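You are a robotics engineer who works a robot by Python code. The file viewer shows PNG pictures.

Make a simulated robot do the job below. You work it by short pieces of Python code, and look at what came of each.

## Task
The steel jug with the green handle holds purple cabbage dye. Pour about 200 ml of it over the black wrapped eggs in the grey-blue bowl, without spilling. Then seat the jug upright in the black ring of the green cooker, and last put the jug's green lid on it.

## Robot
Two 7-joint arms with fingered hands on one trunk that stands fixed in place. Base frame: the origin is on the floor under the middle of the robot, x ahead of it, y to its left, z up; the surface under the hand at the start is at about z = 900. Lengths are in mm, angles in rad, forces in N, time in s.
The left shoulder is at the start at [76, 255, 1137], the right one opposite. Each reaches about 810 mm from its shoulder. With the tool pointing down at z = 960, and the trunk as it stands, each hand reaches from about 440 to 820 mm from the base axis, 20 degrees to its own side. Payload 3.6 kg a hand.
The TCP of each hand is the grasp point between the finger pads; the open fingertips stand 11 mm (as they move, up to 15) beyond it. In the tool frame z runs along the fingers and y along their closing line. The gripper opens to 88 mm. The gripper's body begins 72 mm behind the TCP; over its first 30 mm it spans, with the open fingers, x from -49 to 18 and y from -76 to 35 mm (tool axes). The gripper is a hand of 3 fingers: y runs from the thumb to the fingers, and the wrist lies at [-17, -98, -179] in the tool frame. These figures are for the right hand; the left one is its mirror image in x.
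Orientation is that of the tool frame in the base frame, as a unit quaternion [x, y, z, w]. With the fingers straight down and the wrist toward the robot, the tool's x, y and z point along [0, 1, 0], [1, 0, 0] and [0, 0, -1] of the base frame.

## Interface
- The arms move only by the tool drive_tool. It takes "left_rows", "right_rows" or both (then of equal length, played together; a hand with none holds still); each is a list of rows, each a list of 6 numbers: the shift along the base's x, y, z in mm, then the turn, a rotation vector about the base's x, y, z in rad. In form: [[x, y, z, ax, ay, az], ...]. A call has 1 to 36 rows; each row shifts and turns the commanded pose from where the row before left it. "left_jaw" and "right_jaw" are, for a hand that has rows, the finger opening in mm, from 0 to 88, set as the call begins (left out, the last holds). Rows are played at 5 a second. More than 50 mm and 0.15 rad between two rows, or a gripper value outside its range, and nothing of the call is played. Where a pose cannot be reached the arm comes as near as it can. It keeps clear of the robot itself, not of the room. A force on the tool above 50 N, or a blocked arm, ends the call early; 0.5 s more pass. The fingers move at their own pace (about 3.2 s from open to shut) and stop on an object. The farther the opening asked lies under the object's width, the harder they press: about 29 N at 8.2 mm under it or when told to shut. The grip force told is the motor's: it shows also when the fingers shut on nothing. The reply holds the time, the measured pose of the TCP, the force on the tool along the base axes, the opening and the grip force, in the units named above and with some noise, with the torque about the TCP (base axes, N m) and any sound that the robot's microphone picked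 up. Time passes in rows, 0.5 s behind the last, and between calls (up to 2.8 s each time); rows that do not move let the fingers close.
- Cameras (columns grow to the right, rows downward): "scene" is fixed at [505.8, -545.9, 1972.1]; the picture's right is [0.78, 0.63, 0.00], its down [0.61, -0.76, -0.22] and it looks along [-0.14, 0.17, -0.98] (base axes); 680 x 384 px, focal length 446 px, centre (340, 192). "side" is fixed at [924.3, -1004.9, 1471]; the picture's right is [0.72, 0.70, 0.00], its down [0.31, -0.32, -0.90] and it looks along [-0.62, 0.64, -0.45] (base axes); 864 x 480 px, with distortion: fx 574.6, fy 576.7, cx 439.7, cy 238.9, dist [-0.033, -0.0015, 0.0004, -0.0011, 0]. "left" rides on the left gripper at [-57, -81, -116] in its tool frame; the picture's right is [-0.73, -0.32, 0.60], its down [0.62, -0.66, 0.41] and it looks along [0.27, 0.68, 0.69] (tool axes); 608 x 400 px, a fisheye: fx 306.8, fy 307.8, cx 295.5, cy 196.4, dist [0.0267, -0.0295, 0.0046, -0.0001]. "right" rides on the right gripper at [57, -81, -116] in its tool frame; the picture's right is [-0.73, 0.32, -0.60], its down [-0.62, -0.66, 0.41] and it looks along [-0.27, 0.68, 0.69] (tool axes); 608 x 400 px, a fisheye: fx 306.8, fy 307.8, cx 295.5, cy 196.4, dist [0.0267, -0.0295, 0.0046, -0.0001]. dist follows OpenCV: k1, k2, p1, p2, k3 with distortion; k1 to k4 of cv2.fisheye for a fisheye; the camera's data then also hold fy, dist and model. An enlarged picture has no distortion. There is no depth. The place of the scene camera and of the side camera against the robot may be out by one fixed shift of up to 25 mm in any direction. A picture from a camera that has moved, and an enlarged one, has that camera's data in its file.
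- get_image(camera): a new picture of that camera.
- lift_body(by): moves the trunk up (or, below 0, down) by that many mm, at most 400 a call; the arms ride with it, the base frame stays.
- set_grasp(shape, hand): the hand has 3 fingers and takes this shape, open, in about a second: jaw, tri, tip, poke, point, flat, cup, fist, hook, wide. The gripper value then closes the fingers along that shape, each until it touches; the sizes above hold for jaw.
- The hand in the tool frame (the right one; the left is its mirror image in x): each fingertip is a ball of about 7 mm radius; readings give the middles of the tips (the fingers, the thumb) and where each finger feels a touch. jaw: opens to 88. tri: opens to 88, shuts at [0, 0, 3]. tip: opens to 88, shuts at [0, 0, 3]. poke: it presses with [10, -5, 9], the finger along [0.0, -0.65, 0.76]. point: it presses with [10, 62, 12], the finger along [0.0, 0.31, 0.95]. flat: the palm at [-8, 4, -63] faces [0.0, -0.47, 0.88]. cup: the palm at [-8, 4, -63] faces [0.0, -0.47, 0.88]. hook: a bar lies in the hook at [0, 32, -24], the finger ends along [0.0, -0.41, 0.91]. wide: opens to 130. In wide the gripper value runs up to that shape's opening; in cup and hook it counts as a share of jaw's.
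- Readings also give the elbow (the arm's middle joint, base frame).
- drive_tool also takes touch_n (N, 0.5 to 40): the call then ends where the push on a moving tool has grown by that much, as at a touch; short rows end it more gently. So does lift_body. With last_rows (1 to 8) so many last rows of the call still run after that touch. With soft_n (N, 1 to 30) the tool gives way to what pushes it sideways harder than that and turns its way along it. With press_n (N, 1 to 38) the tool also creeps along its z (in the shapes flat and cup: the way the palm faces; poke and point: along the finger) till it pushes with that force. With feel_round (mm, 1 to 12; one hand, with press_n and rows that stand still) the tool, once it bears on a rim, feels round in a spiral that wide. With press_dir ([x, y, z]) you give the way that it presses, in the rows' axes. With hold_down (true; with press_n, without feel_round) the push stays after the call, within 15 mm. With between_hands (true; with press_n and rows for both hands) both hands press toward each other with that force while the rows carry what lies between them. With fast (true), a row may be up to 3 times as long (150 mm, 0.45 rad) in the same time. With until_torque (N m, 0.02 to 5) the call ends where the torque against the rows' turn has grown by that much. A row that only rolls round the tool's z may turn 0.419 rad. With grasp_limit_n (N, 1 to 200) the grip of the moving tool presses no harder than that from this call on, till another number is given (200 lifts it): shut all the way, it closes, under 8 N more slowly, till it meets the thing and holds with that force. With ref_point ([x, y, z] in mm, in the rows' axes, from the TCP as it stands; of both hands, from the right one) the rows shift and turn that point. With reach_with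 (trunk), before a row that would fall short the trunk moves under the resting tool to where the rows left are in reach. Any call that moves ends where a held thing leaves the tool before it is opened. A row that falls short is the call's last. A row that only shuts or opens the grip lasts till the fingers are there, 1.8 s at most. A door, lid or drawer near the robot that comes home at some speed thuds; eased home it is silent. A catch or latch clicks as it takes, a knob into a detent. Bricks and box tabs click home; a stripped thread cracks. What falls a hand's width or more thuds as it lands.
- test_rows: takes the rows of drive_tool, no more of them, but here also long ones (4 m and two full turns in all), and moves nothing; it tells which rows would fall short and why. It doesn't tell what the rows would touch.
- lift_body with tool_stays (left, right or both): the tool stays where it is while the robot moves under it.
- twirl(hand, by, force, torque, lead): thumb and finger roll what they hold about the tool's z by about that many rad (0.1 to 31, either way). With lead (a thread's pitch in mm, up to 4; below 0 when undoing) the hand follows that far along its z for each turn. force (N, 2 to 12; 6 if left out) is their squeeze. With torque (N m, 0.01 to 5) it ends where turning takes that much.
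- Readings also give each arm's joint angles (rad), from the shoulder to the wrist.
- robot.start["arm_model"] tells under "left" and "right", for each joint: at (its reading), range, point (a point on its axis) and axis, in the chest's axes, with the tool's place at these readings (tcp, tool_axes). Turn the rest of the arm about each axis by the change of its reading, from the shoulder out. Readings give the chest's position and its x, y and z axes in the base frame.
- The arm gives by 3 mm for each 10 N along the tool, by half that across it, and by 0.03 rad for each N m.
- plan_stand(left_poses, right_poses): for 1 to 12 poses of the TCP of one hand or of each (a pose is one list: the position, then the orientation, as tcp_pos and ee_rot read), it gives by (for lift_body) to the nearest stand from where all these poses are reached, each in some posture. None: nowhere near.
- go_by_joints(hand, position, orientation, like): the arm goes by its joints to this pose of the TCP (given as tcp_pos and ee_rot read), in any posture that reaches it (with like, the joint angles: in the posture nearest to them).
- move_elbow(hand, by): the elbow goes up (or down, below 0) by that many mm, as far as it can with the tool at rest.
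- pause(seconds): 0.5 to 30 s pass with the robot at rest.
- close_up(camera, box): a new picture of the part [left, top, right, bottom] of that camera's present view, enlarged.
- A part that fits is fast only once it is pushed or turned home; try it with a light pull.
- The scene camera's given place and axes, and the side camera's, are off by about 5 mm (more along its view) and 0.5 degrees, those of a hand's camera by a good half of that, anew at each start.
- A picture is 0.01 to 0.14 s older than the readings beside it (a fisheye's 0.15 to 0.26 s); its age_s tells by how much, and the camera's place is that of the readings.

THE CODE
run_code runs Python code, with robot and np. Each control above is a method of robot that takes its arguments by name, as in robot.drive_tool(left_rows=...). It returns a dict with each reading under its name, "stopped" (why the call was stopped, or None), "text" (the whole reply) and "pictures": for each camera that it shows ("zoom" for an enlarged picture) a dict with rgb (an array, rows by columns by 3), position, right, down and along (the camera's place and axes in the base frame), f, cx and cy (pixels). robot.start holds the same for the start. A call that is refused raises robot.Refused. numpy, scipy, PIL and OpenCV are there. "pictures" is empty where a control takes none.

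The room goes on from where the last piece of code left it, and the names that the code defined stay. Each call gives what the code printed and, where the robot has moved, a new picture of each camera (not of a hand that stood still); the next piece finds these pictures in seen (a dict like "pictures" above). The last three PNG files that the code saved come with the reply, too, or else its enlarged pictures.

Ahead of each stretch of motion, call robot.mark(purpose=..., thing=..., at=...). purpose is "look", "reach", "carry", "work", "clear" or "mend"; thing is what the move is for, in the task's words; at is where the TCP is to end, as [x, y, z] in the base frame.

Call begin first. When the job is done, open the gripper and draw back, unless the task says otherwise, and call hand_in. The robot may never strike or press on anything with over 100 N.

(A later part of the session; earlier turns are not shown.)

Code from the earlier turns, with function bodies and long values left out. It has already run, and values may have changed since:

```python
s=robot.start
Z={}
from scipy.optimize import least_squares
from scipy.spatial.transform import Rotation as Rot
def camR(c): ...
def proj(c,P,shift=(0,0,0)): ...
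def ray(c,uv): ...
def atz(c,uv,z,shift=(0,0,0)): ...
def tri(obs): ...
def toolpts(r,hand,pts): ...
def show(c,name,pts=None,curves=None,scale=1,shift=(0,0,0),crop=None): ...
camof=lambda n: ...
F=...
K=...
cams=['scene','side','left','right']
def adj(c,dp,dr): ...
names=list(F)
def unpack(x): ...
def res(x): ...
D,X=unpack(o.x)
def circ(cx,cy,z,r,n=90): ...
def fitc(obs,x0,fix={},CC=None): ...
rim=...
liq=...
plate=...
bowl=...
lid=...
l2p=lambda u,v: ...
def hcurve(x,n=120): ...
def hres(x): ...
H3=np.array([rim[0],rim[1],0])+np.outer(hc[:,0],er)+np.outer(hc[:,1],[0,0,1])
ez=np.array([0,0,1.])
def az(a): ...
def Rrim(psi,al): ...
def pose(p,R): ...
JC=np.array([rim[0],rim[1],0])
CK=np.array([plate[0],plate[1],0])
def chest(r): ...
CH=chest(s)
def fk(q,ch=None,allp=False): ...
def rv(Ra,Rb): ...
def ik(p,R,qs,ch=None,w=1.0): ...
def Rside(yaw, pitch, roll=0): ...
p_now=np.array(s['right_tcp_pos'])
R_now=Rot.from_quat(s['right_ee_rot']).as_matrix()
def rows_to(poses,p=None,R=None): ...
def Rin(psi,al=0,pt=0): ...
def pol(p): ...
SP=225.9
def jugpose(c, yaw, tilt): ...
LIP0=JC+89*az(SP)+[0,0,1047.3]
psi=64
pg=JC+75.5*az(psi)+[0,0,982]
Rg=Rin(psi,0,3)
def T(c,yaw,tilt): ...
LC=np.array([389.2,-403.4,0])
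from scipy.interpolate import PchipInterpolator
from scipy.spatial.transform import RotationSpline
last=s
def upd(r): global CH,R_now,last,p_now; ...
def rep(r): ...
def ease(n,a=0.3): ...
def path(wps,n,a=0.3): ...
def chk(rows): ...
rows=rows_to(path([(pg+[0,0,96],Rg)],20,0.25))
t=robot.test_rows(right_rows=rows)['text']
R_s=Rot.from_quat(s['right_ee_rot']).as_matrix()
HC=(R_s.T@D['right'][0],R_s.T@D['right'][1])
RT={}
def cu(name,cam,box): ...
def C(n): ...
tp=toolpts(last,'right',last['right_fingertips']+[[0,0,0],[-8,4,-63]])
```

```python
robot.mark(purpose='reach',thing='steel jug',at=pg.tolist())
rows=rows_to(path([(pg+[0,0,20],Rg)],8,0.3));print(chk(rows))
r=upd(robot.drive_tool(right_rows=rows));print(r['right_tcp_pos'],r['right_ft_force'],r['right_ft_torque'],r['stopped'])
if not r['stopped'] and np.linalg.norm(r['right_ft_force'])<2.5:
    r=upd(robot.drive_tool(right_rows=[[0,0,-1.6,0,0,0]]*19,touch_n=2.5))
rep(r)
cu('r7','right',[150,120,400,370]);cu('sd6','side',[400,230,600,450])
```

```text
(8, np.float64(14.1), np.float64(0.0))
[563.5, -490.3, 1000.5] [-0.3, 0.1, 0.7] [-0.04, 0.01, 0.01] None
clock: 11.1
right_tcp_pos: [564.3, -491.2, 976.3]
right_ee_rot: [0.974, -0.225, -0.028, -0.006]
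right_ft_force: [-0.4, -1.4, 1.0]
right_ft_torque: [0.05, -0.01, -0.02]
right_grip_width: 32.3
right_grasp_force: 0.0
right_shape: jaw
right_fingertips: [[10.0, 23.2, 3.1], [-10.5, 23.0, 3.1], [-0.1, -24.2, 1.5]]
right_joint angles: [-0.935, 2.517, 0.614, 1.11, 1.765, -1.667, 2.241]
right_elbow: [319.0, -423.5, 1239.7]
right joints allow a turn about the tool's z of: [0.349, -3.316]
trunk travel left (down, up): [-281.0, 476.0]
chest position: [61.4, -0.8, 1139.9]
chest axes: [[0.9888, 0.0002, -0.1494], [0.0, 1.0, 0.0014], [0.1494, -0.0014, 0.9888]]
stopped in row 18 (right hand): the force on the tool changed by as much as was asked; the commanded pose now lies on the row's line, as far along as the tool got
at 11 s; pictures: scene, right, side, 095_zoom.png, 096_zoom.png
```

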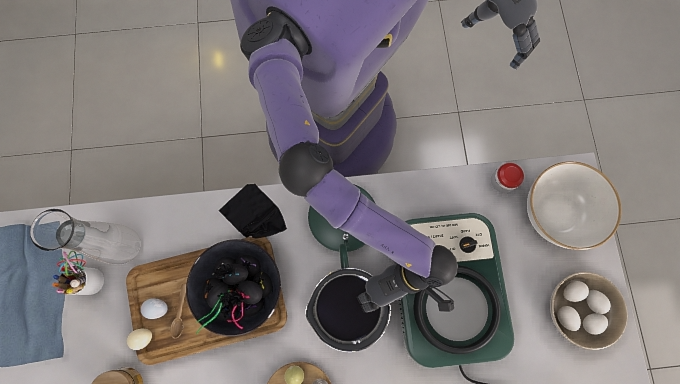

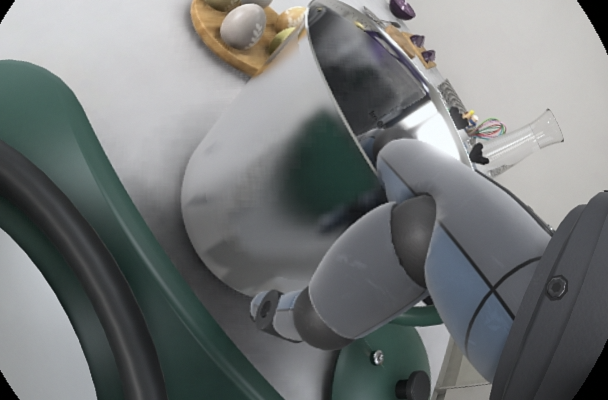

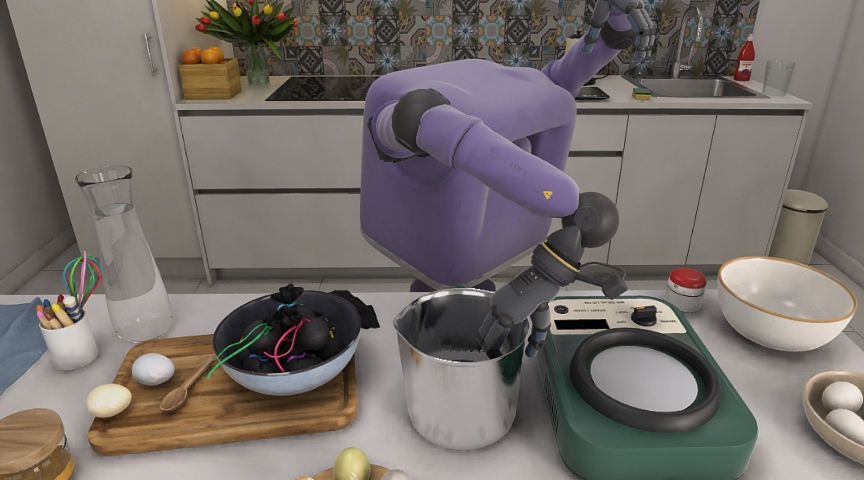

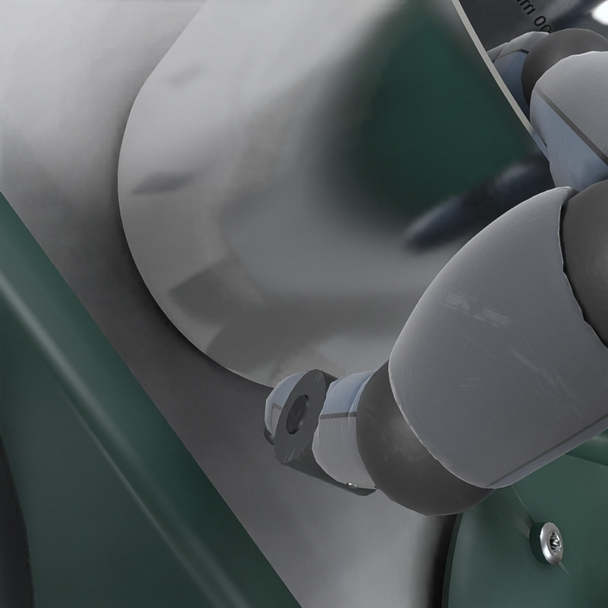

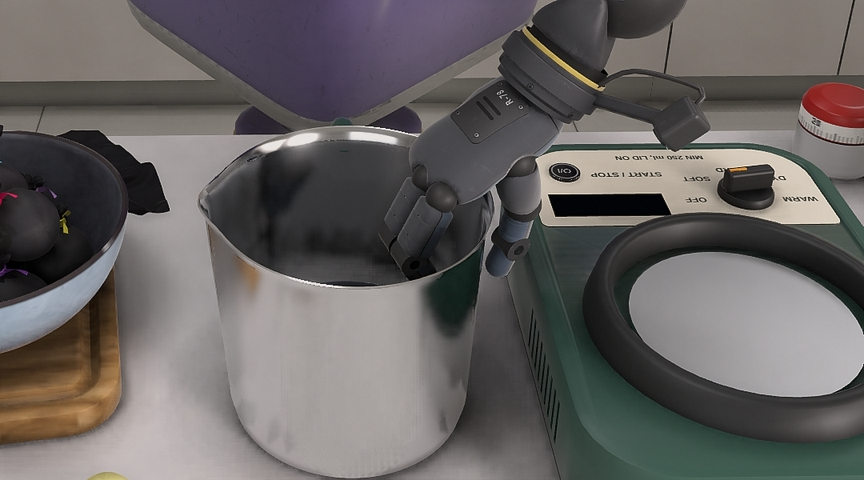

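```python
r=upd(robot.drive_tool(right_rows=[[0,0,0,0,0,0]]*8,right_jaw=0));rep(r)
pG,RG=p_now.copy(),R_now.copy()
cu('sd7','side',[370,250,600,460]);cu('sc7','scene',[295,240,405,360])
Z['r8']=r['pictures'].get('right') if r['pictures'] else None
show(C('sd7'),'a',[LIP0],curves=[circ(*rim)]);show(C('sc7'),'b',[LIP0],curves=[circ(*rim)])
```

```text
clock: 14.6
right_tcp_pos: [564.5, -491.1, 975.9]
right_ee_rot: [0.974, -0.227, -0.026, -0.006]
right_ft_force: [-1.2, -0.6, -0.5]
right_mean force: [-0.42, -1.11, 0.56]
right_ft_torque: [0.01, 0.0, -0.09]
right_grip_width: 4.1
right_grasp_force: 28.9
right_shape: jaw
right_fingertips: [[10.3, 10.6, 3.1], [-10.1, 9.9, 2.7], [1.2, -3.2, 1.6]]
right_touch: [[10.6, 5.7, 3.1], [-11.6, 4.7, 2.7], [0.6, 1.1, 1.5]]
right_joint angles: [-0.937, 2.517, 0.614, 1.11, 1.766, -1.667, 2.243]
right_elbow: [318.2, -424.6, 1238.8]
right joints allow a turn about the tool's z of: [0.349, -3.316]
trunk travel left (down, up): [-281.0, 476.0]
chest position: [61.5, -1.0, 1139.9]
chest axes: [[0.9888, 0.0002, -0.1495], [0.0, 1.0, 0.0015], [0.1495, -0.0015, 0.9888]]
at 15 s; pictures: scene, right, side, a.png, b.png
```

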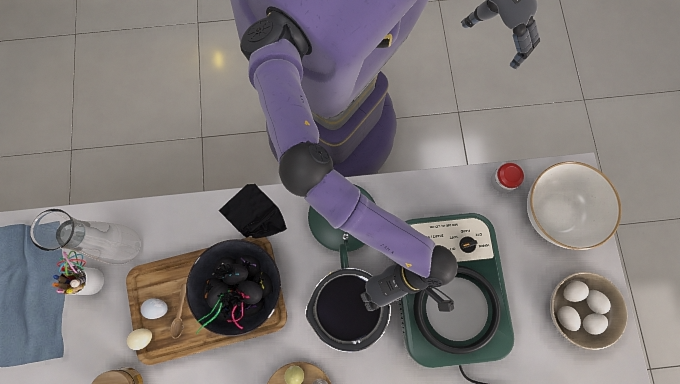

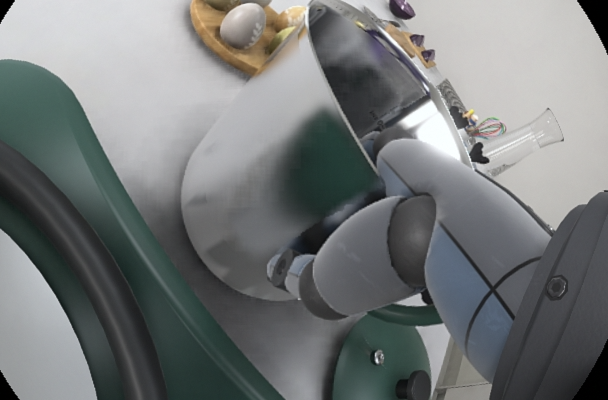

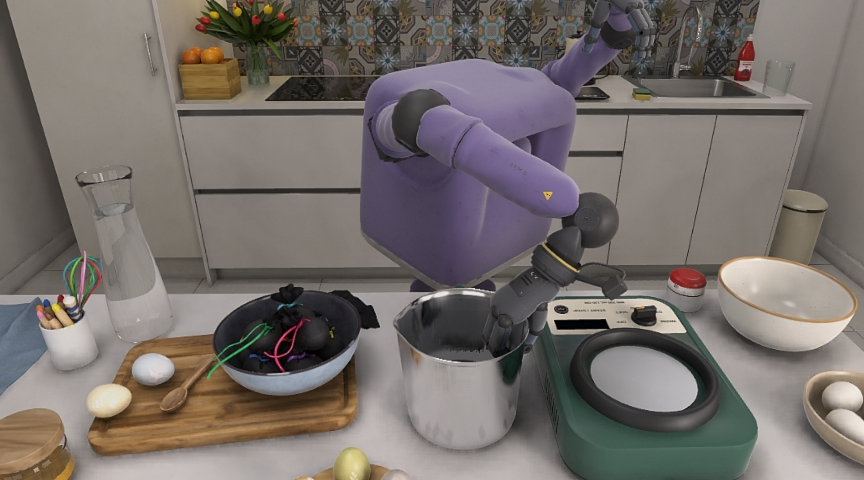

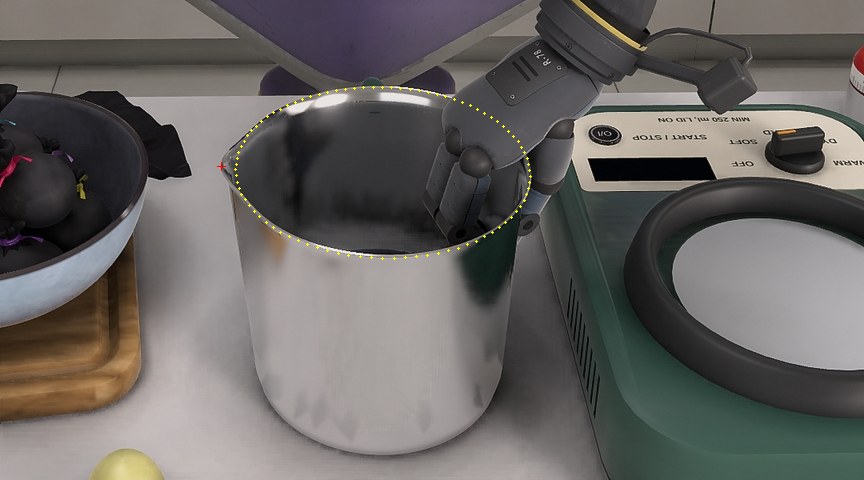

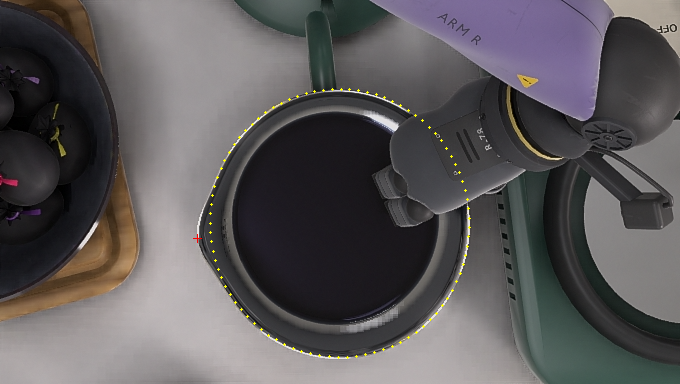

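```python
Z['r8']=seen['right'];RT['r8']=(p_now.copy(),R_now.copy())
robot.mark(purpose='carry',thing='steel jug',at=[415,-550,1180])
rows=rows_to(path([(p_now+[0,0,35],R_now)],7,0.4))+[[0]*6]*8
r=upd(robot.drive_tool(right_rows=rows));rep(r)
def carried(P): return (np.atleast_2d(P)-pG)@RG@R_now.T+p_now
cu('sd8','side',[370,230,600,460]);cu('sc8','scene',[295,240,405,360])
show(C('sd8'),'a',carried(LIP0),curves=[carried(circ(*rim))]);show(C('sc8'),'b',carried(LIP0),curves=[carried(circ(*rim))])
```

```text
clock: 17.7
right_tcp_pos: [563.3, -491.9, 1009.8]
right_ee_rot: [0.974, -0.226, -0.026, -0.006]
right_ft_force: [-0.1, -0.5, -11.3]
right_mean force: [0.13, 0.06, -11.24]
right_ft_torque: [0.63, -0.41, 0.03]
right_grip_width: 0.3
right_grasp_force: 29.0
right_shape: jaw
right_fingertips: [[9.7, 6.7, 2.3], [-10.0, 7.7, 2.1], [0.6, -7.0, 2.6]]
right_touch: [[9.6, 2.1, 0.0], [-10.8, 2.7, 1.9], [0.1, -2.1, 3.0]]
right_joint angles: [-0.873, 2.52, 0.614, 1.107, 1.772, -1.721, 2.21]
right_elbow: [312.4, -424.6, 1255.5]
right joints allow a turn about the tool's z of: [0.349, -3.316]
trunk travel left (down, up): [-281.0, 476.0]
chest position: [62.3, -2.4, 1138.2]
chest axes: [[0.9886, 0.0003, -0.1504], [0.0, 1.0, 0.0022], [0.1504, -0.0022, 0.9886]]
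at 18 s; pictures: scene, right, side, a.png, b.png
```

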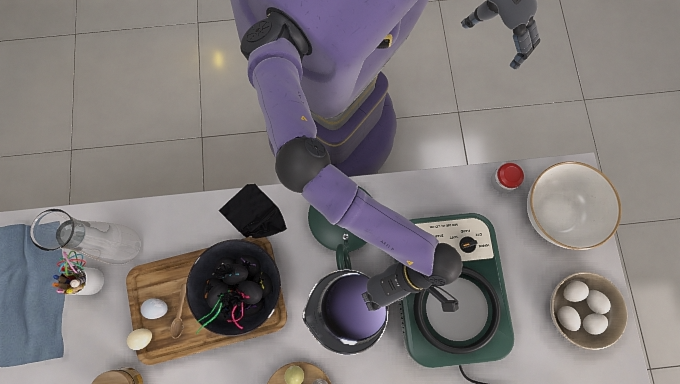

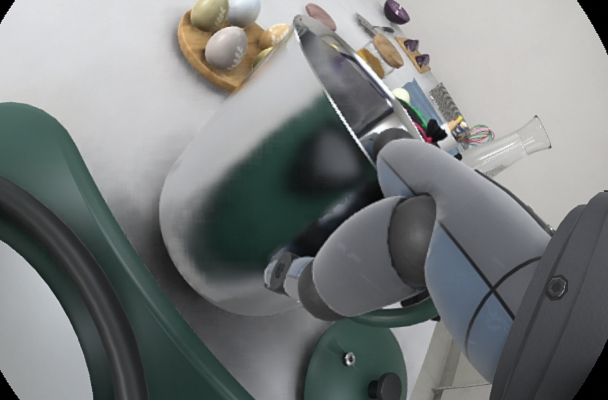

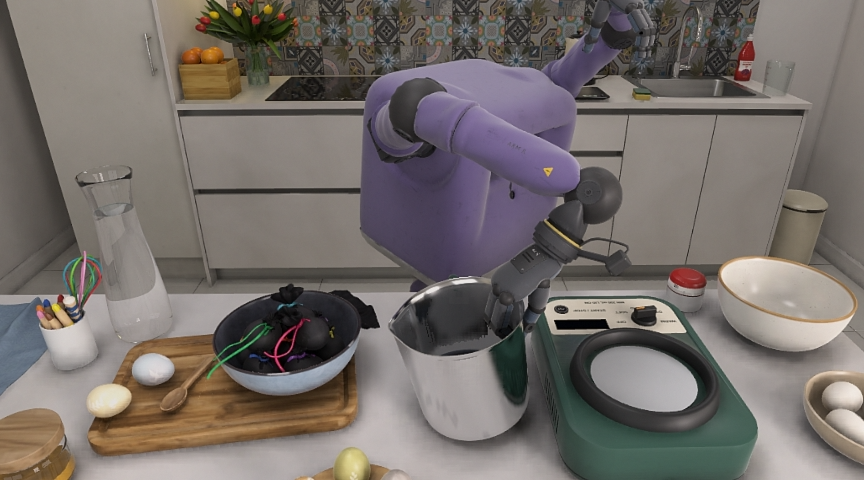

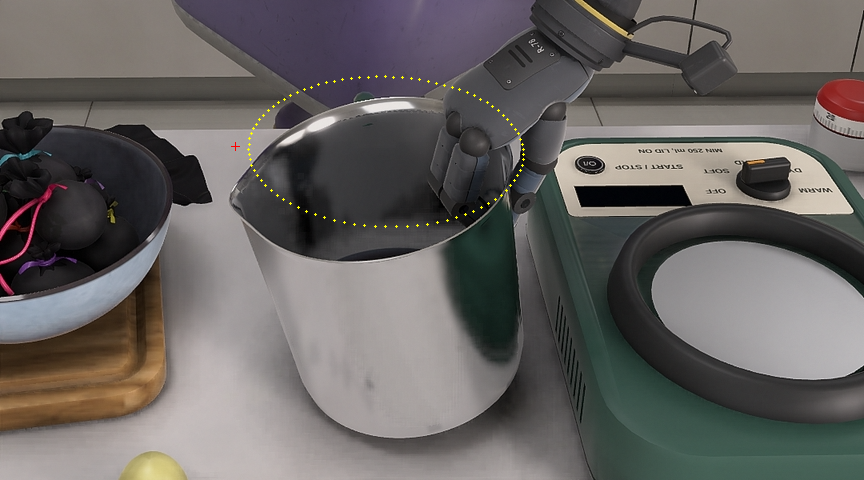

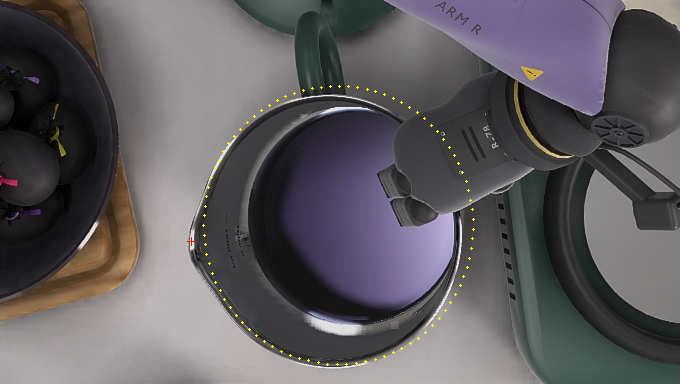

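```python
# jug frame: origin at the centre of the rim, x to the spout, z up
RJ0=np.c_[az(SP),az(SP+90),ez];OJ0=np.array([rim[0],rim[1],rim[2]])
def prof(x):
    rt,rb,H,f=x
    zs=np.linspace(-12,-H+f,40);rr=rt+(rb-rt)*(-zs/H)
    a=np.linspace(0,np.pi/2,10)[1:]
    return np.r_[np.c_[rr,zs],np.c_[rr[-1]-f+f*np.cos(a),-H+f-f*np.sin(a)]]
def sil_res(c,uvs,O,R,pr):
    o=(c['position']-O)@R;out=[]
    for d in ray(c,np.array(uvs,float))@R:
        t=(pr[:,1]-o[2])/d[2];xy=o[:2]+np.outer(t,d[:2]);out.append((np.linalg.norm(xy,axis=1)-pr[:,0]).min())
    return out
h=lambda L:[((u+0.5)/2-0.5,(v+0.5)/2-0.5) for u,v in L]
S0={'sd1':[(276,190),(288,280),(301,365),(592,210),(583,290),(575,355),(440,453),(350,428),(530,426)],
'r2':[(220,218),(170,268),(145,390),(200,473),(290,502),(380,491)],
'r5':h([(290,385),(200,515),(110,645),(86,780),(120,935),(250,1075),(430,1128),(560,1113)]),
'r7':[(170,40),(119,170),(145,285),(220,368)]}
o=least_squares(lambda x:np.concatenate([sil_res(C(n),u,OJ0+np.r_[x[4:6],0],RJ0,prof(x[:4])) for n,u in S0.items()]),[78,73,145,6,0,0]);print(o.x,o.fun.round(1));PX=o.x[:4];PR=prof(PX)
def rim_res(c,uvs,O,R,rr=80.9,z=0):
    q=circ(0,0,z,rr,720)@R.T+O;o=c['position'];out=[]
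    for d in ray(c,np.array(uvs,float)):
        v=q-o;w=v-np.outer(v@d,d);i=np.argmin((w**2).sum(1));t=w[(i+1)%720]-w[i-1];t/=np.linalg.norm(t);out.append(np.cross(w[i],t)@d)
    return out
def pt_res(c,uv,P):
    d=ray(c,uv);v=P-c['position'];return list(v-(v@d)*d)
LIPJ=np.array([89,0,0.])
def fitjug(rims,lips,sils,O,R):
    def f(x):
        O2=O+x[:3];R2=Rot.from_rotvec(x[3:]/100).as_matrix()@R;r=[]
        for n,u in rims.items(): r+=rim_res(C(n),u,O2,R2)
        for n,u in lips.items(): r+=pt_res(C(n),u,O2+R2@LIPJ)
        for n,u in sils.items(): r+=sil_res(C(n),u,O2,R2,PR)
        return np.array(r)
    o=least_squares(f,np.zeros(6)+1e-2,diff_step=1e-3,loss='soft_l1');x=o.x;O2=O+x[:3];R2=Rot.from_rotvec(x[3:]/100).as_matrix()@R
    print('res',o.fun.round(1));desc(O2,R2);return O2,R2
def jugcloud():
    Hh=(H3-OJ0)@RJ0
    return np.vstack([circ(0,0,z,r_,60) for r_,z in PR[::2]]+[circ(0,0,PR[-1,1],PR[-1,0],60),circ(0,0,0,80.9,60),[LIPJ],Hh])
def desc(O,R):
    a=R[:,2];W=jugcloud()@R.T+O
    print('rim centre',O,'tilt %.1f toward %.1f'%(np.degrees(np.arccos(a[2])),np.degrees(np.arctan2(a[1],a[0]))%360),'low side vs spout %.1f'%np.degrees(np.arctan2(-R[2,1],-R[2,0])),'lip',O+R@LIPJ,'lowest',W[W[:,2].argmin()])
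    print(' in hand: TCP in jug frame',(p_now-O)@R,'turn vs first grip (tool axes, deg)',np.degrees(Rot.from_matrix((R_now.T@R)@(RG.T@RJ0).T).as_rotvec()))
def showjug(n,name,O,R,**k): show(C(n),name,[O+R@LIPJ],curves=[circ(0,0,0,80.9)@R.T+O,circ(0,0,PR[39,1],PR[39,0])@R.T+O,(H3-OJ0)@RJ0@R.T+O],**k)
Rguess=Rot.from_rotvec(np.cross(ez,az(240))*0.2).as_matrix()@RJ0
O1,R1=fitjug({'sd8':[(400,97),(330,109),(280,137),(300,255),(350,262),(420,252),(480,217)],'sc8':[(330,95),(260,118),(330,367),(400,345),(445,295),(462,245),(265,350)]},{'sd8':(230,199),'sc8':(189,252)},{'sd8':[(260,270),(298,380),(517,260),(522,330),(400,438)]},OJ0+[0,0,15],Rguess)
Z['r9']=seen['right'];RT['r9']=(p_now.copy(),R_now.copy())
showjug('sd8','a',O1,R1);showjug('r9','b',O1,R1,scale=2)
```

```text
[ 81.4  72.  164.9  34.6  -1.5   0.1] [ 2.5  1.4  0.5 -0.4  1.4  2.6 -0.6  0.2  1.4 -3.2 -2.4 -2.1 -2.5 -1.8  2.  -3.4 -2.9 -1.  -0.8  0.6  1.2  1.9  1.5  0.9 -0.   1.1  1.9]
res [ 0.   0.2 -1.2 -0.2 -0.   0.6 -0.7 -0.3 -1.6 -0.3 -1.3 -0.9  0.9  0.9 -0.7 -0.8  0.  -0.1 -0.1  0.   1.6  1.1 -0.1  0.8 -1.2]
rim centre [ 527.8 -567.4 1064. ] tilt 9.8 toward 232.5 low side vs spout 4.0 lip [ 469.7 -633.  1048.8] lowest [ 522.5 -576.6  894.8]
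 in hand: TCP in jug frame [-69.6 -22.7 -67.3] turn vs first grip (tool axes, deg) [ 9.5  2.2 -3. ]
at 18 s; pictures: a.png, b.png
```

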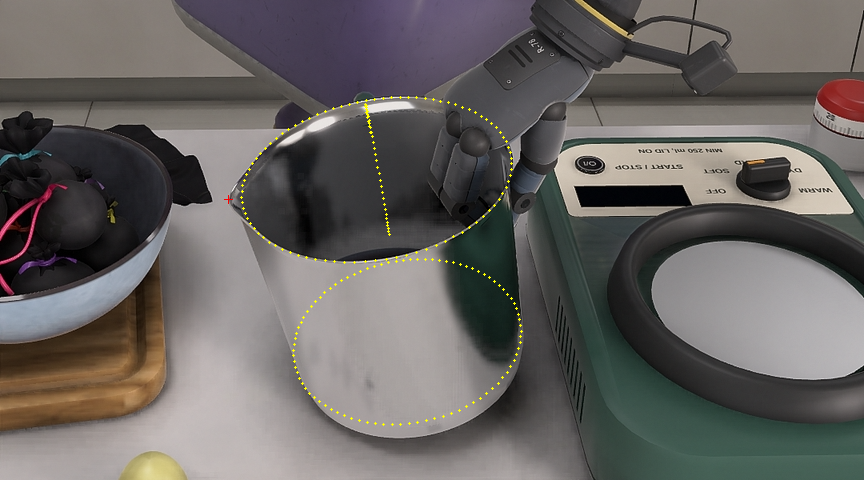

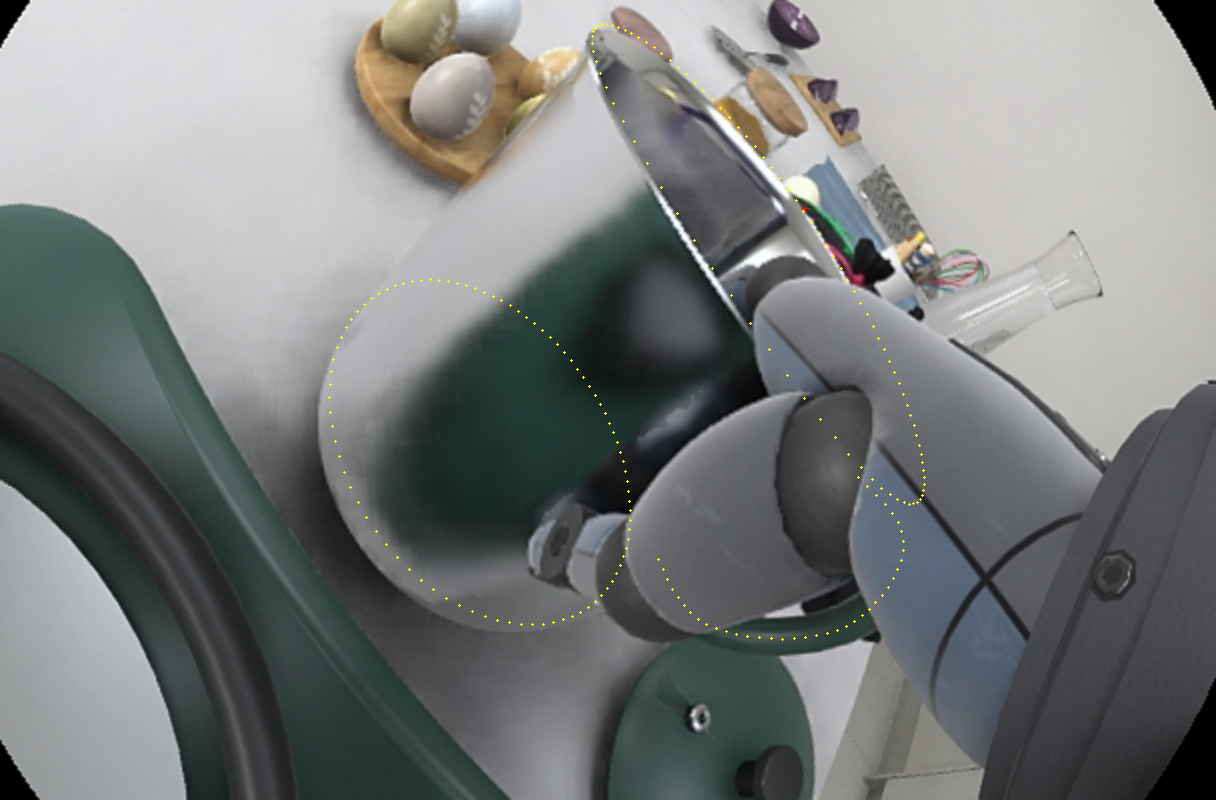

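```python
def prof(x):
    rt,rb,H,f=x
    zs=np.linspace(-12,-H+f,400);rr=rt+(rb-rt)*(-zs/H)
    a=np.linspace(0,np.pi/2,30)[1:]
    return np.r_[np.c_[rr,zs],np.c_[rr[-1]-f+f*np.cos(a),-H+f-f*np.sin(a)]]
F['vent']['r6']=(246,257);F['knob']['r6']=(436,443);F['vent']['r7']=(554,544)
RIMP={'sc2':[(335,90),(400,108),(450,160),(470,222),(450,295),(400,342),(340,358),(280,345),(260,115)],
 'sd1':[(440,44),(350,60),(540,65),(590,105),(606,145),(585,190),(530,221),(440,234),(360,220)],
 'r2':[(390,96),(320,111),(270,170),(253,250),(275,340),(330,415),(400,456),(470,125),(540,205),(575,300)],
 'r5':h([(620,84),(500,107),(400,190),(345,305),(332,420),(355,600),(420,750),(520,880),(650,997),(760,110),(900,198)])}
LIQP={'sc2':[(335,112),(440,217),(232,217),(335,322),(262,143),(409,291),(262,291)],'sd1':[(435,225)],'r5':h([(360,438),(440,438),(540,463),(748,715),(764,810),(757,880),(736,940)]),'r2':[(310,210),(340,219),(368,236)],'l2':[l2p(500,411),l2p(300,441),l2p(650,431)]}
def Cx(n,D_,ex):
    if camof(n)=='right' and n in RT:
        M=RT[n][1]@R_s.T;e=ex[0] if n in('r5','r6') else ex[1]
        return adj(Z[n],M@D_['right'][0]+e[:3],M@D_['right'][1]+e[3:])
    return adj(Z[n],*D_[camof(n)])
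nb=27+3*len(names)
def res2(x,verbose=False):
    D_,X_=unpack(x[:nb]);ex=x[nb:nb+12].reshape(2,6);g=x[nb+12:];r=[]
    cc={n:Cx(n,D_,ex) for n in Z if Z[n] is not None}
    for k,p in zip(names,X_):
        for n,uv in F[k].items():
            sg=1.0 if k not in('spout','timer','cyan') else (6 if k=='spout' else 1.5)
            if n in('r6','r7'): sg=2.5
            r+=list((proj(cc[n],p)[0]-uv)/sg)
    for n,uv,p in K: r+=list((proj(cc[n],p)[0]-uv)/4)
    r+=list(x[:3]/14)
    for i in range(4): r+=list(x[3+6*i:6+6*i]/(4 if i<2 else 2))+list(x[6+6*i:9+6*i]/(0.007 if i<2 else 0.004))
    r+=list((ex/np.array([.7,.7,.7,.002,.002,.002])).ravel())
    O=g[:3];pr=prof(g[4:8]);a=[];b=[];c=[]
    for n,u in RIMP.items(): a+=rim_res(cc[n],u,O,RJ0,g[3])
    for n,u in S0.items(): b+=sil_res(cc[n],u,O,RJ0,pr)
    for n,u in LIQP.items(): c+=rim_res(cc[n],u,O,RJ0,g[8],g[9])
    if verbose: print(np.round(a,1),np.round(b,1),np.round(c,1))
    return np.r_[r,np.array(a+b+c)/0.6,(O[2]-g[6]-901)/2,(g[7]-8)/4]
xb=np.r_[np.zeros(3),np.concatenate([np.r_[D[c][0],D[c][1]] for c in cams]),X.ravel(),np.zeros(12),OJ0,80.5,77,74,146,8,72.5,-116]
ob=least_squares(res2,xb,x_scale='jac',max_nfev=25);res2(ob.x,True)
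D2,X2=unpack(ob.x[:nb]);g=ob.x[nb+12:];print(ob.cost,g,ob.x[nb:nb+12]);
for c in cams: print(c,D2[c][0],np.degrees(D2[c][1]).round(2).tolist())
print(dict(zip(names,X2.round(1).tolist())))
```

```text
[-0.3 -0.9 -1.1  1.2  0.4 -0.6 -0.7 -0.1  0.3  0.9 -0.4  1.2  0.   0.9  0.7 -0.1 -0.3 -0.5  0.6  1.3  0.   0.2 -0.1 -0.4 -0.8 -0.6 -2.7 -0.5  0.2
  0.3  0.   0.1 -0.   0.6  0.5 -0.1  0.1  0.7 -0.1] [ 2.1  1.3 -0.  -1.4  0.5  1.8  0.3 -0.2  0.2 -2.1 -1.   0.1 -0.7 -0.9  2.4 -2.2 -1.3  0.4 -0.4  0.2 -0.1  0.3 -0.2  0.9 -0.8  0.2  0.6] [-0.2  1.3  0.4 -1.3  0.1 -0.6 -0.4 -0.1  0.8  0.1  0.2 -1.3 -0.4 -0.2 -0.5 -0.3  0.7  1.3  0.1 -0.   0.2]
115.24491210169046 [ 529.7 -558.7 1047.9   81.1   81.5   72.2  147.3   10.8   71.9 -114.5] [ 0.5 -0.4  0.  -0.  -0.   0.  -0.5  0.1  0.2  0.   0.  -0. ]
scene [-4.8  2.6 -6.6] [0.04, 0.5, 0.05]
side [ -0.3  -3.1 -12.2] [0.09, 0.08, -0.15]
left [-3.9  1.3  0.3] [0.26, 0.38, -0.26]
right [4.5 1.2 1.6] [0.09, -0.13, 0.14]
{'A': [552.3, -381.1, 975.7], 'B': [569.7, -399.4, 975.6], 'C': [607.5, -326.4, 975.4], 'D': [625.3, -344.9, 976.2], 'btn': [545.4, -351.0, 976.9], 'org': [643.3, -295.1, 996.7], 'vent': [424.4, -438.0, 927.7], 'knob': [388.9, -402.5, 947.8], 'timer': [633.8, -89.5, 961.1], 'cyan': [306.2, -649.3, 1015.2], 'pinkend': [349.0, -737.8, 1003.3], 'grn': [312.6, -801.2, 978.1], 'spout': [468.3, -621.3, 1047.9]}
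at 18 s; pictures: none, as the robot has not moved
```

```python
EX=ob.x[nb:nb+12].reshape(2,6)
def prof2(x):
    zs=np.linspace(-12,-147,500);return np.c_[PchipInterpolator([-147,-143,-135,-115,-80,-40,-12],x)(zs),zs]
cc={n:Cx(n,D2,EX) for n in S0}
o=least_squares(lambda x:np.r_[np.concatenate([sil_res(cc[n],u,g[:3],RJ0,prof2(x)) for n,u in S0.items()]),0.05*(x-[66,71,73,75,77,78,79])],[66,71,73,75,77,78,79.]);print(o.x,o.fun.round(1));PRa=o.x
o=least_squares(lambda x:np.r_[np.concatenate([sil_res(C(n),u,OJ0,RJ0,prof2(x)) for n,u in S0.items()]),0.05*(x-[66,71,73,75,77,78,79])],[66,71,73,75,77,78,79.]);print(o.x,o.fun.round(1))
PR=prof2(PRa)
# heights of the printed marks
for nm,uv in (('1000',h([(780,528)])[0]),('1500',h([(850,455)])[0])):
    c=cc['r5'];d=ray(c,uv);ts=np.arange(150,450,0.2);Pp=c['position']+np.outer(ts,d)-g[:3];rr=np.linalg.norm(Pp[:,:2],axis=1);i=np.where(rr<76)[0][-1];print(nm,Pp[i],np.degrees(np.arctan2(Pp[i,1],Pp[i,0]))%360)
cu('sc9','scene',[300,290,345,340]);cu('r10','right',[150,10,450,330])
```

```text
[65.9 70.9 73.1 74.4 76.6 77.9 83.7] [ 1.5  1.1  0.1 -0.8  0.2  1.4  0.1 -0.4  0.1 -2.3 -1.   0.3 -0.5 -0.8  2.4 -1.2 -1.6  0.4 -0.2  0.4  0.1  0.3 -0.5  0.7 -0.7  0.2  0.7 -0.  -0.
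  0.  -0.  -0.  -0.   0.2]
[67.5 71.5 73.2 74.  76.8 77.8 84.5] [ 2.1  2.3  1.4 -0.9  0.2  1.8  1.2  1.   0.6 -3.3 -2.  -0.9 -1.  -0.3  3.1 -3.8 -4.1 -2.2 -2.2 -0.5  0.8  2.5  2.   0.2 -1.4  0.2  1.5  0.1  0.
  0.  -0.  -0.  -0.   0.3]
1000 [-51.6 -55.7 -82.1] 227.2254095665783
1500 [-47.7 -59.1 -51.8] 231.10988338358501
at 18 s; pictures: 106_zoom.png, 107_zoom.png
```

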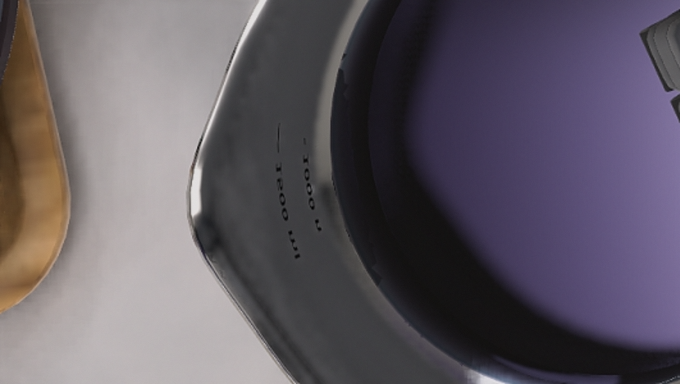

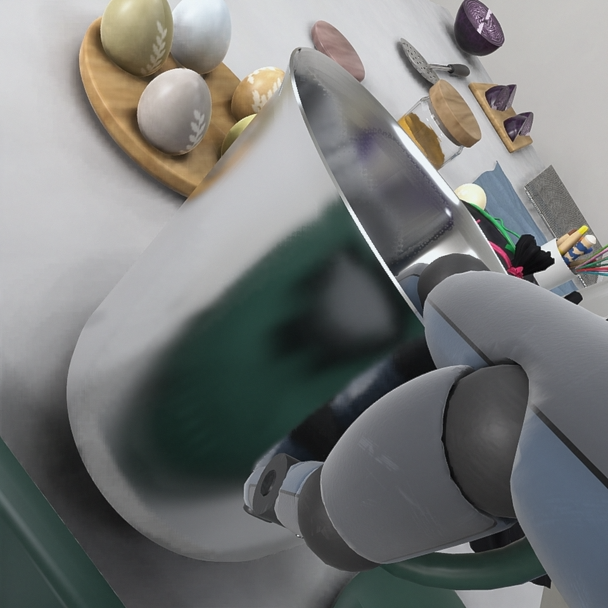

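```python
D=D2;HC=(R_s.T@D['right'][0],R_s.T@D['right'][1])
H3=H3+(g[:3]-OJ0);OJ0=g[:3].copy()
plate=fitc({'sc3':[(275,235),(415,235),(345,164),(345,307)],'sd3':[(297,212),(555,257),(390,155),(480,313)],'l3':[(108,305),(333,245),(268,205)],'r3':[(327,275),(390,215),(517,335)]},plate)
bowl=fitc({'sc4':[(177,195),(493,190),(340,31),(335,355),(224,82),(447,307),(450,80)],'sd4':[(156,258),(686,185),(490,71),(370,374),(560,331),(250,130),(230,347)]},bowl)
gx,gy,gz=np.meshgrid(np.arange(-80,81,1.6),np.arange(-80,81,1.6),np.arange(-143.4,0,1.2),indexing='ij')
Rinn=lambda z:np.interp(z,[-144,-140,-135,-115,-80,-40,-12,0],[66,70,71.5,72.5,74.7,76.3,77.5,80])
m=np.hypot(gx,gy)<Rinn(gz);VP=np.c_[gx[m],gy[m],gz[m]];dv=1.6*1.6*1.2/1000
print('V0',[(z,round((VP[:,2]<z).sum()*dv)) for z in(-116,-114.5,-82,-52,-128)])
def Vt(t,rl=88):
    t=np.radians(t);n=np.array([-np.sin(t),0,np.cos(t)]);mm=VP@n<n[0]*rl;return mm.sum()*dv,VP[mm].mean(0)
for t in range(52,76,2): print(t,round(Vt(t,88)[0]),round(Vt(t,80)[0]),round(Vt(t,77)[0]),Vt(t)[1])
def jugcloud():
    Hh=(H3-OJ0)@RJ0
    return np.vstack([circ(0,0,z,min(r_,79),60) for r_,z in PR[::-25]]+[circ(0,0,0,80.9,60),[LIPJ],Hh])
def showjug(n,name,O,R,**k): show(C(n),name,[O+R@LIPJ],curves=[circ(0,0,0,80.9)@R.T+O,circ(0,0,-142,71.5)@R.T+O,(H3-OJ0)@RJ0@R.T+O],**k)
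O1,R1=fitjug({'sd8':[(400,97),(330,109),(280,137),(300,255),(350,262),(420,252),(480,217)],'sc8':[(330,95),(260,118),(330,367),(400,345),(445,295),(462,245),(265,350)],'r10':[(300,47),(290,80),(320,160),(370,245),(415,310),(380,100),(450,185)]},{'sd8':(230,199),'sc8':(189,252)},{'sd8':[(298,380),(522,330),(400,438)],'r10':[(100,305),(67,405),(120,520),(220,562)]},O1,R1)
print(tri([(C('sc4'),(335,232)),(C('sd4'),(432,150))]))
for uv in ((296,135),(280,150),(310,125)): print(atz(C('sc4'),uv,1045))
c=C('sd4');
for uv in ((437,48),(364,97),(482,65)):
    d=ray(c,uv);t=((np.array([285,-657,0])-c['position'])@az(135))/(d@az(135));print(c['position']+t*d)
```

```text
[ 709.8 -413.6  978.9   65.7] res [ 0.2  0.7 -1.   0.7 -0.2  1.2 -1.2 -1.8 -0.7  0.8 -1.4  0.7 -0.3  0.9]
[ 310.7 -678.8  992.4  101.3] res [ 0.3 -0.9  1.  -0.7  2.2  2.8 -2.8 -0.9 -0.5 -0.6  1.   1.9  1.2 -2.2]
V0 [(-116, 439), (-114.5, 479), (-82, 1030), (-52, 1564), (-128, 243)]
52 661 795 848 [  34.8   -0.  -104.3]
54 586 718 771 [  37.6   -0.  -104.8]
56 515 644 697 [  40.5   -0.  -105.3]
58 450 576 627 [  43.1   -0.  -105.9]
60 389 510 561 [  45.8   -0.  -106.4]
62 331 448 498 [  48.3   -0.  -107.1]
64 279 391 439 [  50.8   -0.  -107.6]
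66 229 335 385 [  53.3   -0.  -108.4]
68 185 285 330 [  55.6   -0.  -109.3]
70 144 238 281 [  57.9   -0.  -110.3]
72 108 194 234 [  60.2   -0.  -111.4]
74 76 154 191 [  62.4   -0.  -112.9]
res [ 0.5  0.8 -0.6 -0.   0.1  0.5 -1.4 -0.1 -1.2 -1.  -2.2 -1.8  0.1  0.5  0.4  1.1  0.5 -0.3 -0.8  0.2  0.4 -0.5 -0.6  0.   0.  -0.   0.   1.3 -0.3
  0.  -0.1  0.7  1.9 -0.3]
rim centre [ 528.  -565.3 1063.9] tilt 9.7 toward 232.2 low side vs spout 3.9 lip [ 469.5 -630.7 1048.9] lowest [ 505.3 -598.4  907.9]
 in hand: TCP in jug frame [-67.9 -21.8 -66.8] turn vs first grip (tool axes, deg) [ 9.4  2.2 -2.7]
(array([ 336.7, -690. , 1035.7]), [1.9, 1.9])
[ 280.1 -662.2 1045. ]
[ 278.6 -675.  1045. ]
[ 282.7 -652.3 1045. ]
[ 288.6 -653.4 1044.1]
[ 266.  -676.  1021.5]
[ 300.6 -641.4 1036.1]
at 18 s; pictures: none, as the robot has not moved
```

```python
def setgrip(O,R):
    global GJ
    GJ=((p_now-O)@R,R.T@R_now)
setgrip(O1,R1)
def jug_from_tool(p,R):
    Rj=R@GJ[1].T;return p-Rj@GJ[0],Rj
def RJ(head,tilt): return Rot.from_rotvec(az(head+90)*np.radians(tilt)).as_matrix()@np.c_[az(head),az(head+90),ez]
def TL(lip,head,tilt):
    Rj=RJ(head,tilt);O=np.array(lip,float)-Rj@LIPJ;return O+Rj@GJ[0],Rj@GJ[1]
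BC=np.array([bowl[0],bowl[1],0]);CK=np.array([plate[0],plate[1],0]);CL=jugcloud()
def clear(p,R):
    O,Rj=jug_from_tool(p,R);W=CL@Rj.T+O
    u=(W-JC)@az(45);ck=np.hypot(np.maximum(114-u,0),np.maximum(W[:,2]-977,0)).min()
    rr=np.linalg.norm((W-CK)[:,:2],axis=1);rg=np.hypot(np.maximum(rr-94,0),np.maximum(W[:,2]-998,0)).min()
    rb=np.linalg.norm((W-BC)[:,:2],axis=1);bw=np.hypot(np.maximum(rb-102,0),np.maximum(W[:,2]-993,0)).min()
    eg=np.hypot(np.maximum(rb-65,0),np.maximum(W[:,2]-1018,0)).min()
    tf=min(np.linalg.norm(W-t,axis=1).min()-22 for t in([337,-690,1022],[285,-657,1026]))
    return np.array([W[:,2].min(),ck,rg,bw,eg,tf,np.degrees(np.arccos(min(1,Rj[2,2])))])
HD=228
LP=BC-25*az(HD)+[0,0,1055]
ps=path([TL([447,-640,1078],HD,21),TL(LP-12*az(HD)+[0,0,22],HD,48)],20,0.35)
for p in ps: print(clear(*p))
rows=rows_to(ps);print(chk(rows));t=robot.test_rows(right_rows=rows)['text'];print(t)
if t.startswith('every') and min(clear(*p)[1:6].min() for p in ps)>12 and min(clear(*p)[0] for p in ps)>907:
    robot.mark(purpose='carry',thing='steel jug',at=ps[-1][0].tolist())
    r=upd(robot.drive_tool(right_rows=rows));r=upd(robot.pause(seconds=2));rep(r)
    cu('sd11','side',[230,200,480,420]);cu('sc11','scene',[215,225,365,360]);cu('r11','right',[150,10,450,330])
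```

```text
[908.1  25.2  48.5  74.8 105.5 125.6   9.8]
[909.5  25.2  48.4  74.8 105.4 125.4  10.1]
[912.8  25.   48.3  74.7 105.1 124.6  10.9]
[918.8  24.9  48.2  74.5 104.2 123.2  12.3]
[927.   25.2  48.6  73.9 102.4 121.   14.3]
[936.4  26.9  50.   73.  100.  117.8  16.8]
[945.3  34.1  52.3  71.6  96.8 113.7  19.6]
[952.3  42.6  56.9  69.6  93.  108.5  22.4]
[958.9  53.7  65.   66.9  88.3 102.3  25.4]
[965.3  66.2  74.2  63.5  83.   95.2  28.3]
[971.5  79.4  85.7  59.5  77.   87.4  31.3]
[977.3  93.   98.7  55.3  70.6  78.9  34.3]
[982.6 106.6 112.5  50.6  63.8  70.2  37.4]
[987.3 119.9 126.8  45.8  56.5  61.7  40.4]
[990.9 131.8 140.2  41.3  49.7  54.6  43.1]
[993.3 141.4 151.2  37.7  44.3  49.7  45.2]
[994.8 148.1 159.   34.9  40.2  47.   46.8]
[995.5 151.9 163.5  33.5  37.9  45.8  47.6]
[995.7 153.4 165.3  32.9  37.1  45.3  48. ]
[995.8 153.7 165.6  32.8  36.9  45.3  48. ]
(20, np.float64(17.6), np.float64(0.053))
every row is in reach
right fingertips at the last pose, as now bent (base frame): [[431.0, -530.0, 1145.0], [413.0, -521.0, 1143.0], [427.0, -515.0, 1152.0]]
clock: 23.9
right_tcp_pos: [425.0, -521.1, 1149.4]
right_ee_rot: [0.924, -0.212, 0.139, -0.287]
right_ft_force: [-0.3, 0.2, -11.4]
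right_mean force: [0.03, 0.07, -11.11]
right_ft_torque: [0.4, -0.19, 0.01]
right_grip_width: 1.5
right_grasp_force: 28.8
right_shape: jaw
right_fingertips: [[9.8, 8.5, 2.6], [-9.2, 9.1, 2.9], [-0.6, -4.1, 1.6]]
right_touch: [[9.8, 5.0, 1.9], [-11.5, 4.5, 2.4], [-0.1, 1.0, 2.1]]
right_joint angles: [-0.014, 1.794, 0.649, 1.655, 1.752, -1.923, 2.262]
right_elbow: [113.9, -555.4, 1218.8]
trunk travel left (down, up): [-281.0, 476.0]
chest position: [60.2, -3.4, 1138.8]
chest axes: [[0.9888, 0.0004, -0.1495], [0.0, 1.0, 0.0027], [0.1495, -0.0027, 0.9888]]
at 24 s; pictures: scene, right, side, 111_zoom.png, 112_zoom.png, 113_zoom.png
```

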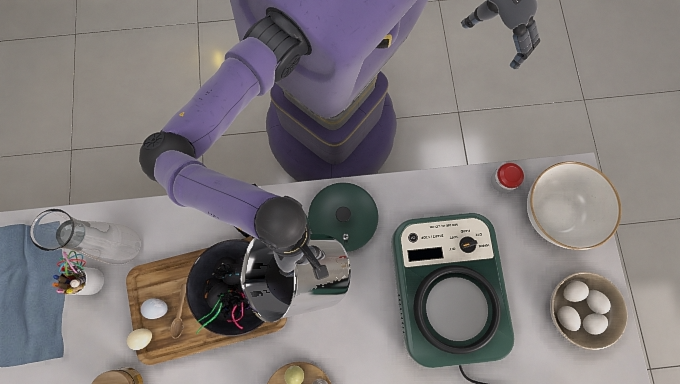

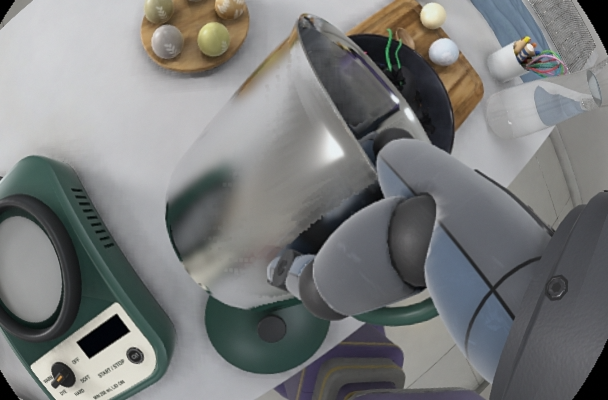

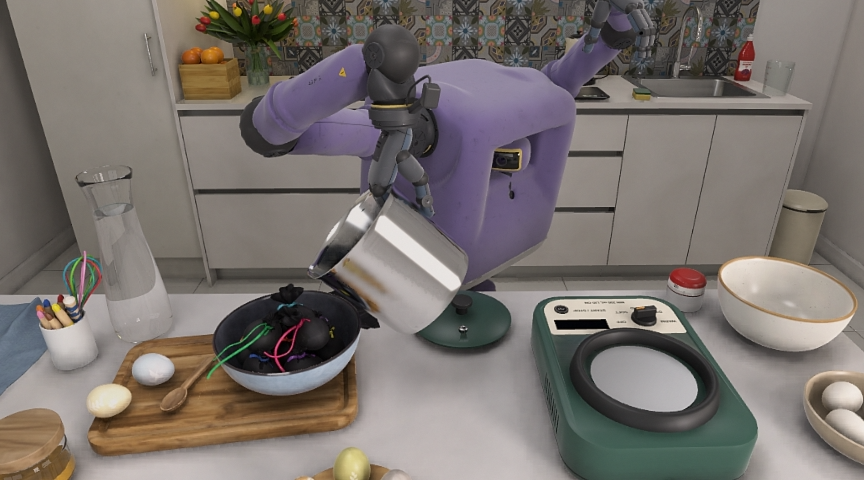

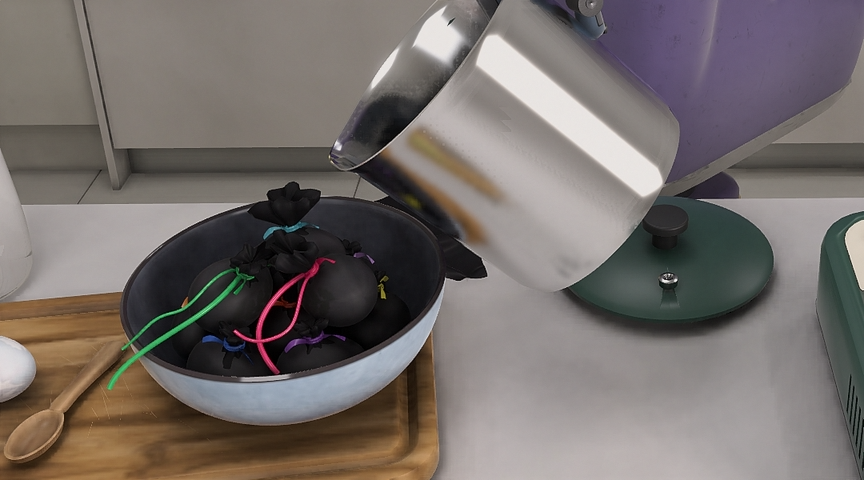

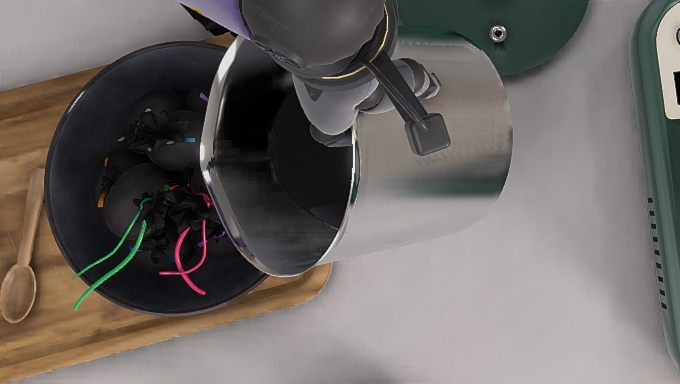

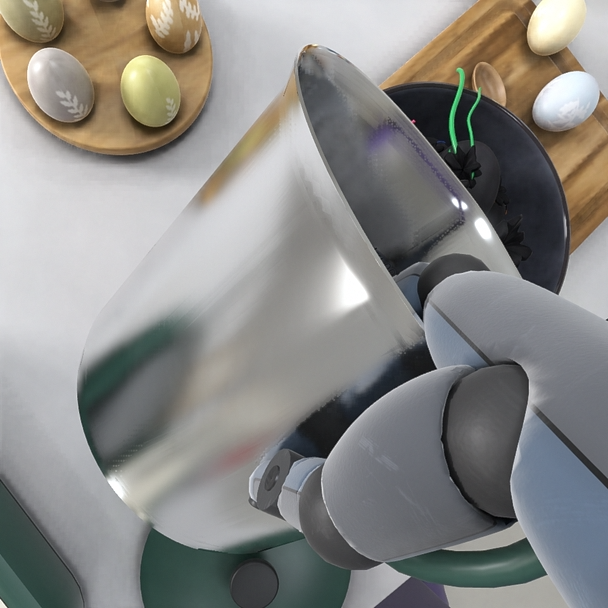

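```python
Oe,Re=jug_from_tool(p_now,R_now);desc(Oe,Re)
O2,R2=fitjug({'sd11':[(433,3),(390,56),(360,100),(400,135),(450,76),(490,20)],'sc11':[(228,50),(210,100),(240,252),(285,277),(325,257),(346,215),(355,165)],'r11':[(308,44),(297,75),(325,165),(370,248),(415,315),(380,90),(450,172)]},{'sd11':(330,160),'sc11':(200,163)},{'sd11':[(500,268),(650,88),(660,190),(600,266)],'sc11':[(513,140),(450,229)],'r11':[(110,297),(78,400),(130,508),(230,553)]},Oe,Re)
showjug('sd11','a',O2,R2);showjug('sc11','b',O2,R2)
setgrip(O2,R2)
ps=path([TL(LP,HD,56)],8,0.4)
for p in ps: print(clear(*p))
for t in (60,65,72): print(clear(*TL(LP,HD,t)))
print(robot.test_rows(right_rows=rows_to([TL(LP,HD,t) for t in (56,60,64,68,72,75)]))['text'])
```

```text
rim centre [ 377.2 -606.2 1144.2] tilt 47.7 toward 227.5 low side vs spout -0.3 lip [ 337.1 -650.7 1078.4] lowest [ 420.8 -559.   996.5]
 in hand: TCP in jug frame [-67.9 -21.8 -66.8] turn vs first grip (tool axes, deg) [ 9.4  2.2 -2.7]
res [ 0.6 -0.3 -0.3  0.6 -0.5  0.1 -0.3 -0.9 -1.  -1.1  0.7  1.   1.9  0.9 -0.3 -0.1 -0.3 -0.6  0.9  1.  -1.3  0.1  2.1  0.2 -0.5  0.  -2.2 -0.7 -1.1
  0.2  2.1 -4.6  0.6 -0.7 -1.3 -2.1]
rim centre [ 374.8 -607.2 1144.3] tilt 46.5 toward 227.8 low side vs spout 0.7 lip [ 332.9 -651.9 1079.8] lowest [ 415.4 -561.4  995.2]
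 in hand: TCP in jug frame [-70.6 -21.6 -67.1] turn vs first grip (tool axes, deg) [ 8.3  1.6 -1.9]
[995.1 154.  166.6  30.5  35.7  46.9  46.6]
[994.6 155.3 167.8  29.6  34.2  44.4  47.5]
[993.6 157.8 170.2  28.   31.1  39.8  49.2]
[992.5 160.5 172.9  26.   27.8  34.7  51.2]
[991.6 163.2 175.6  24.2  24.7  29.8  53.2]
[991.  165.4 178.   22.7  21.7  25.8  54.9]
[990.7 166.6 179.2  22.   20.2  23.8  55.8]
[990.7 166.8 179.4  21.9  20.   23.5  56. ]
[999.6 174.  186.4  28.7  23.7  23.5  60. ]
[1011.1  181.2  194.7   36.9   28.2   23.5   65. ]
[1027.8  188.2  204.7   48.3   34.4   23.5   72. ]
every row is in reach
right fingertips at the last pose, as now bent (base frame): [[390.0, -574.0, 1185.0], [374.0, -564.0, 1181.0], [382.0, -564.0, 1195.0]]
at 24 s; pictures: scene, side, a.png, b.png
```

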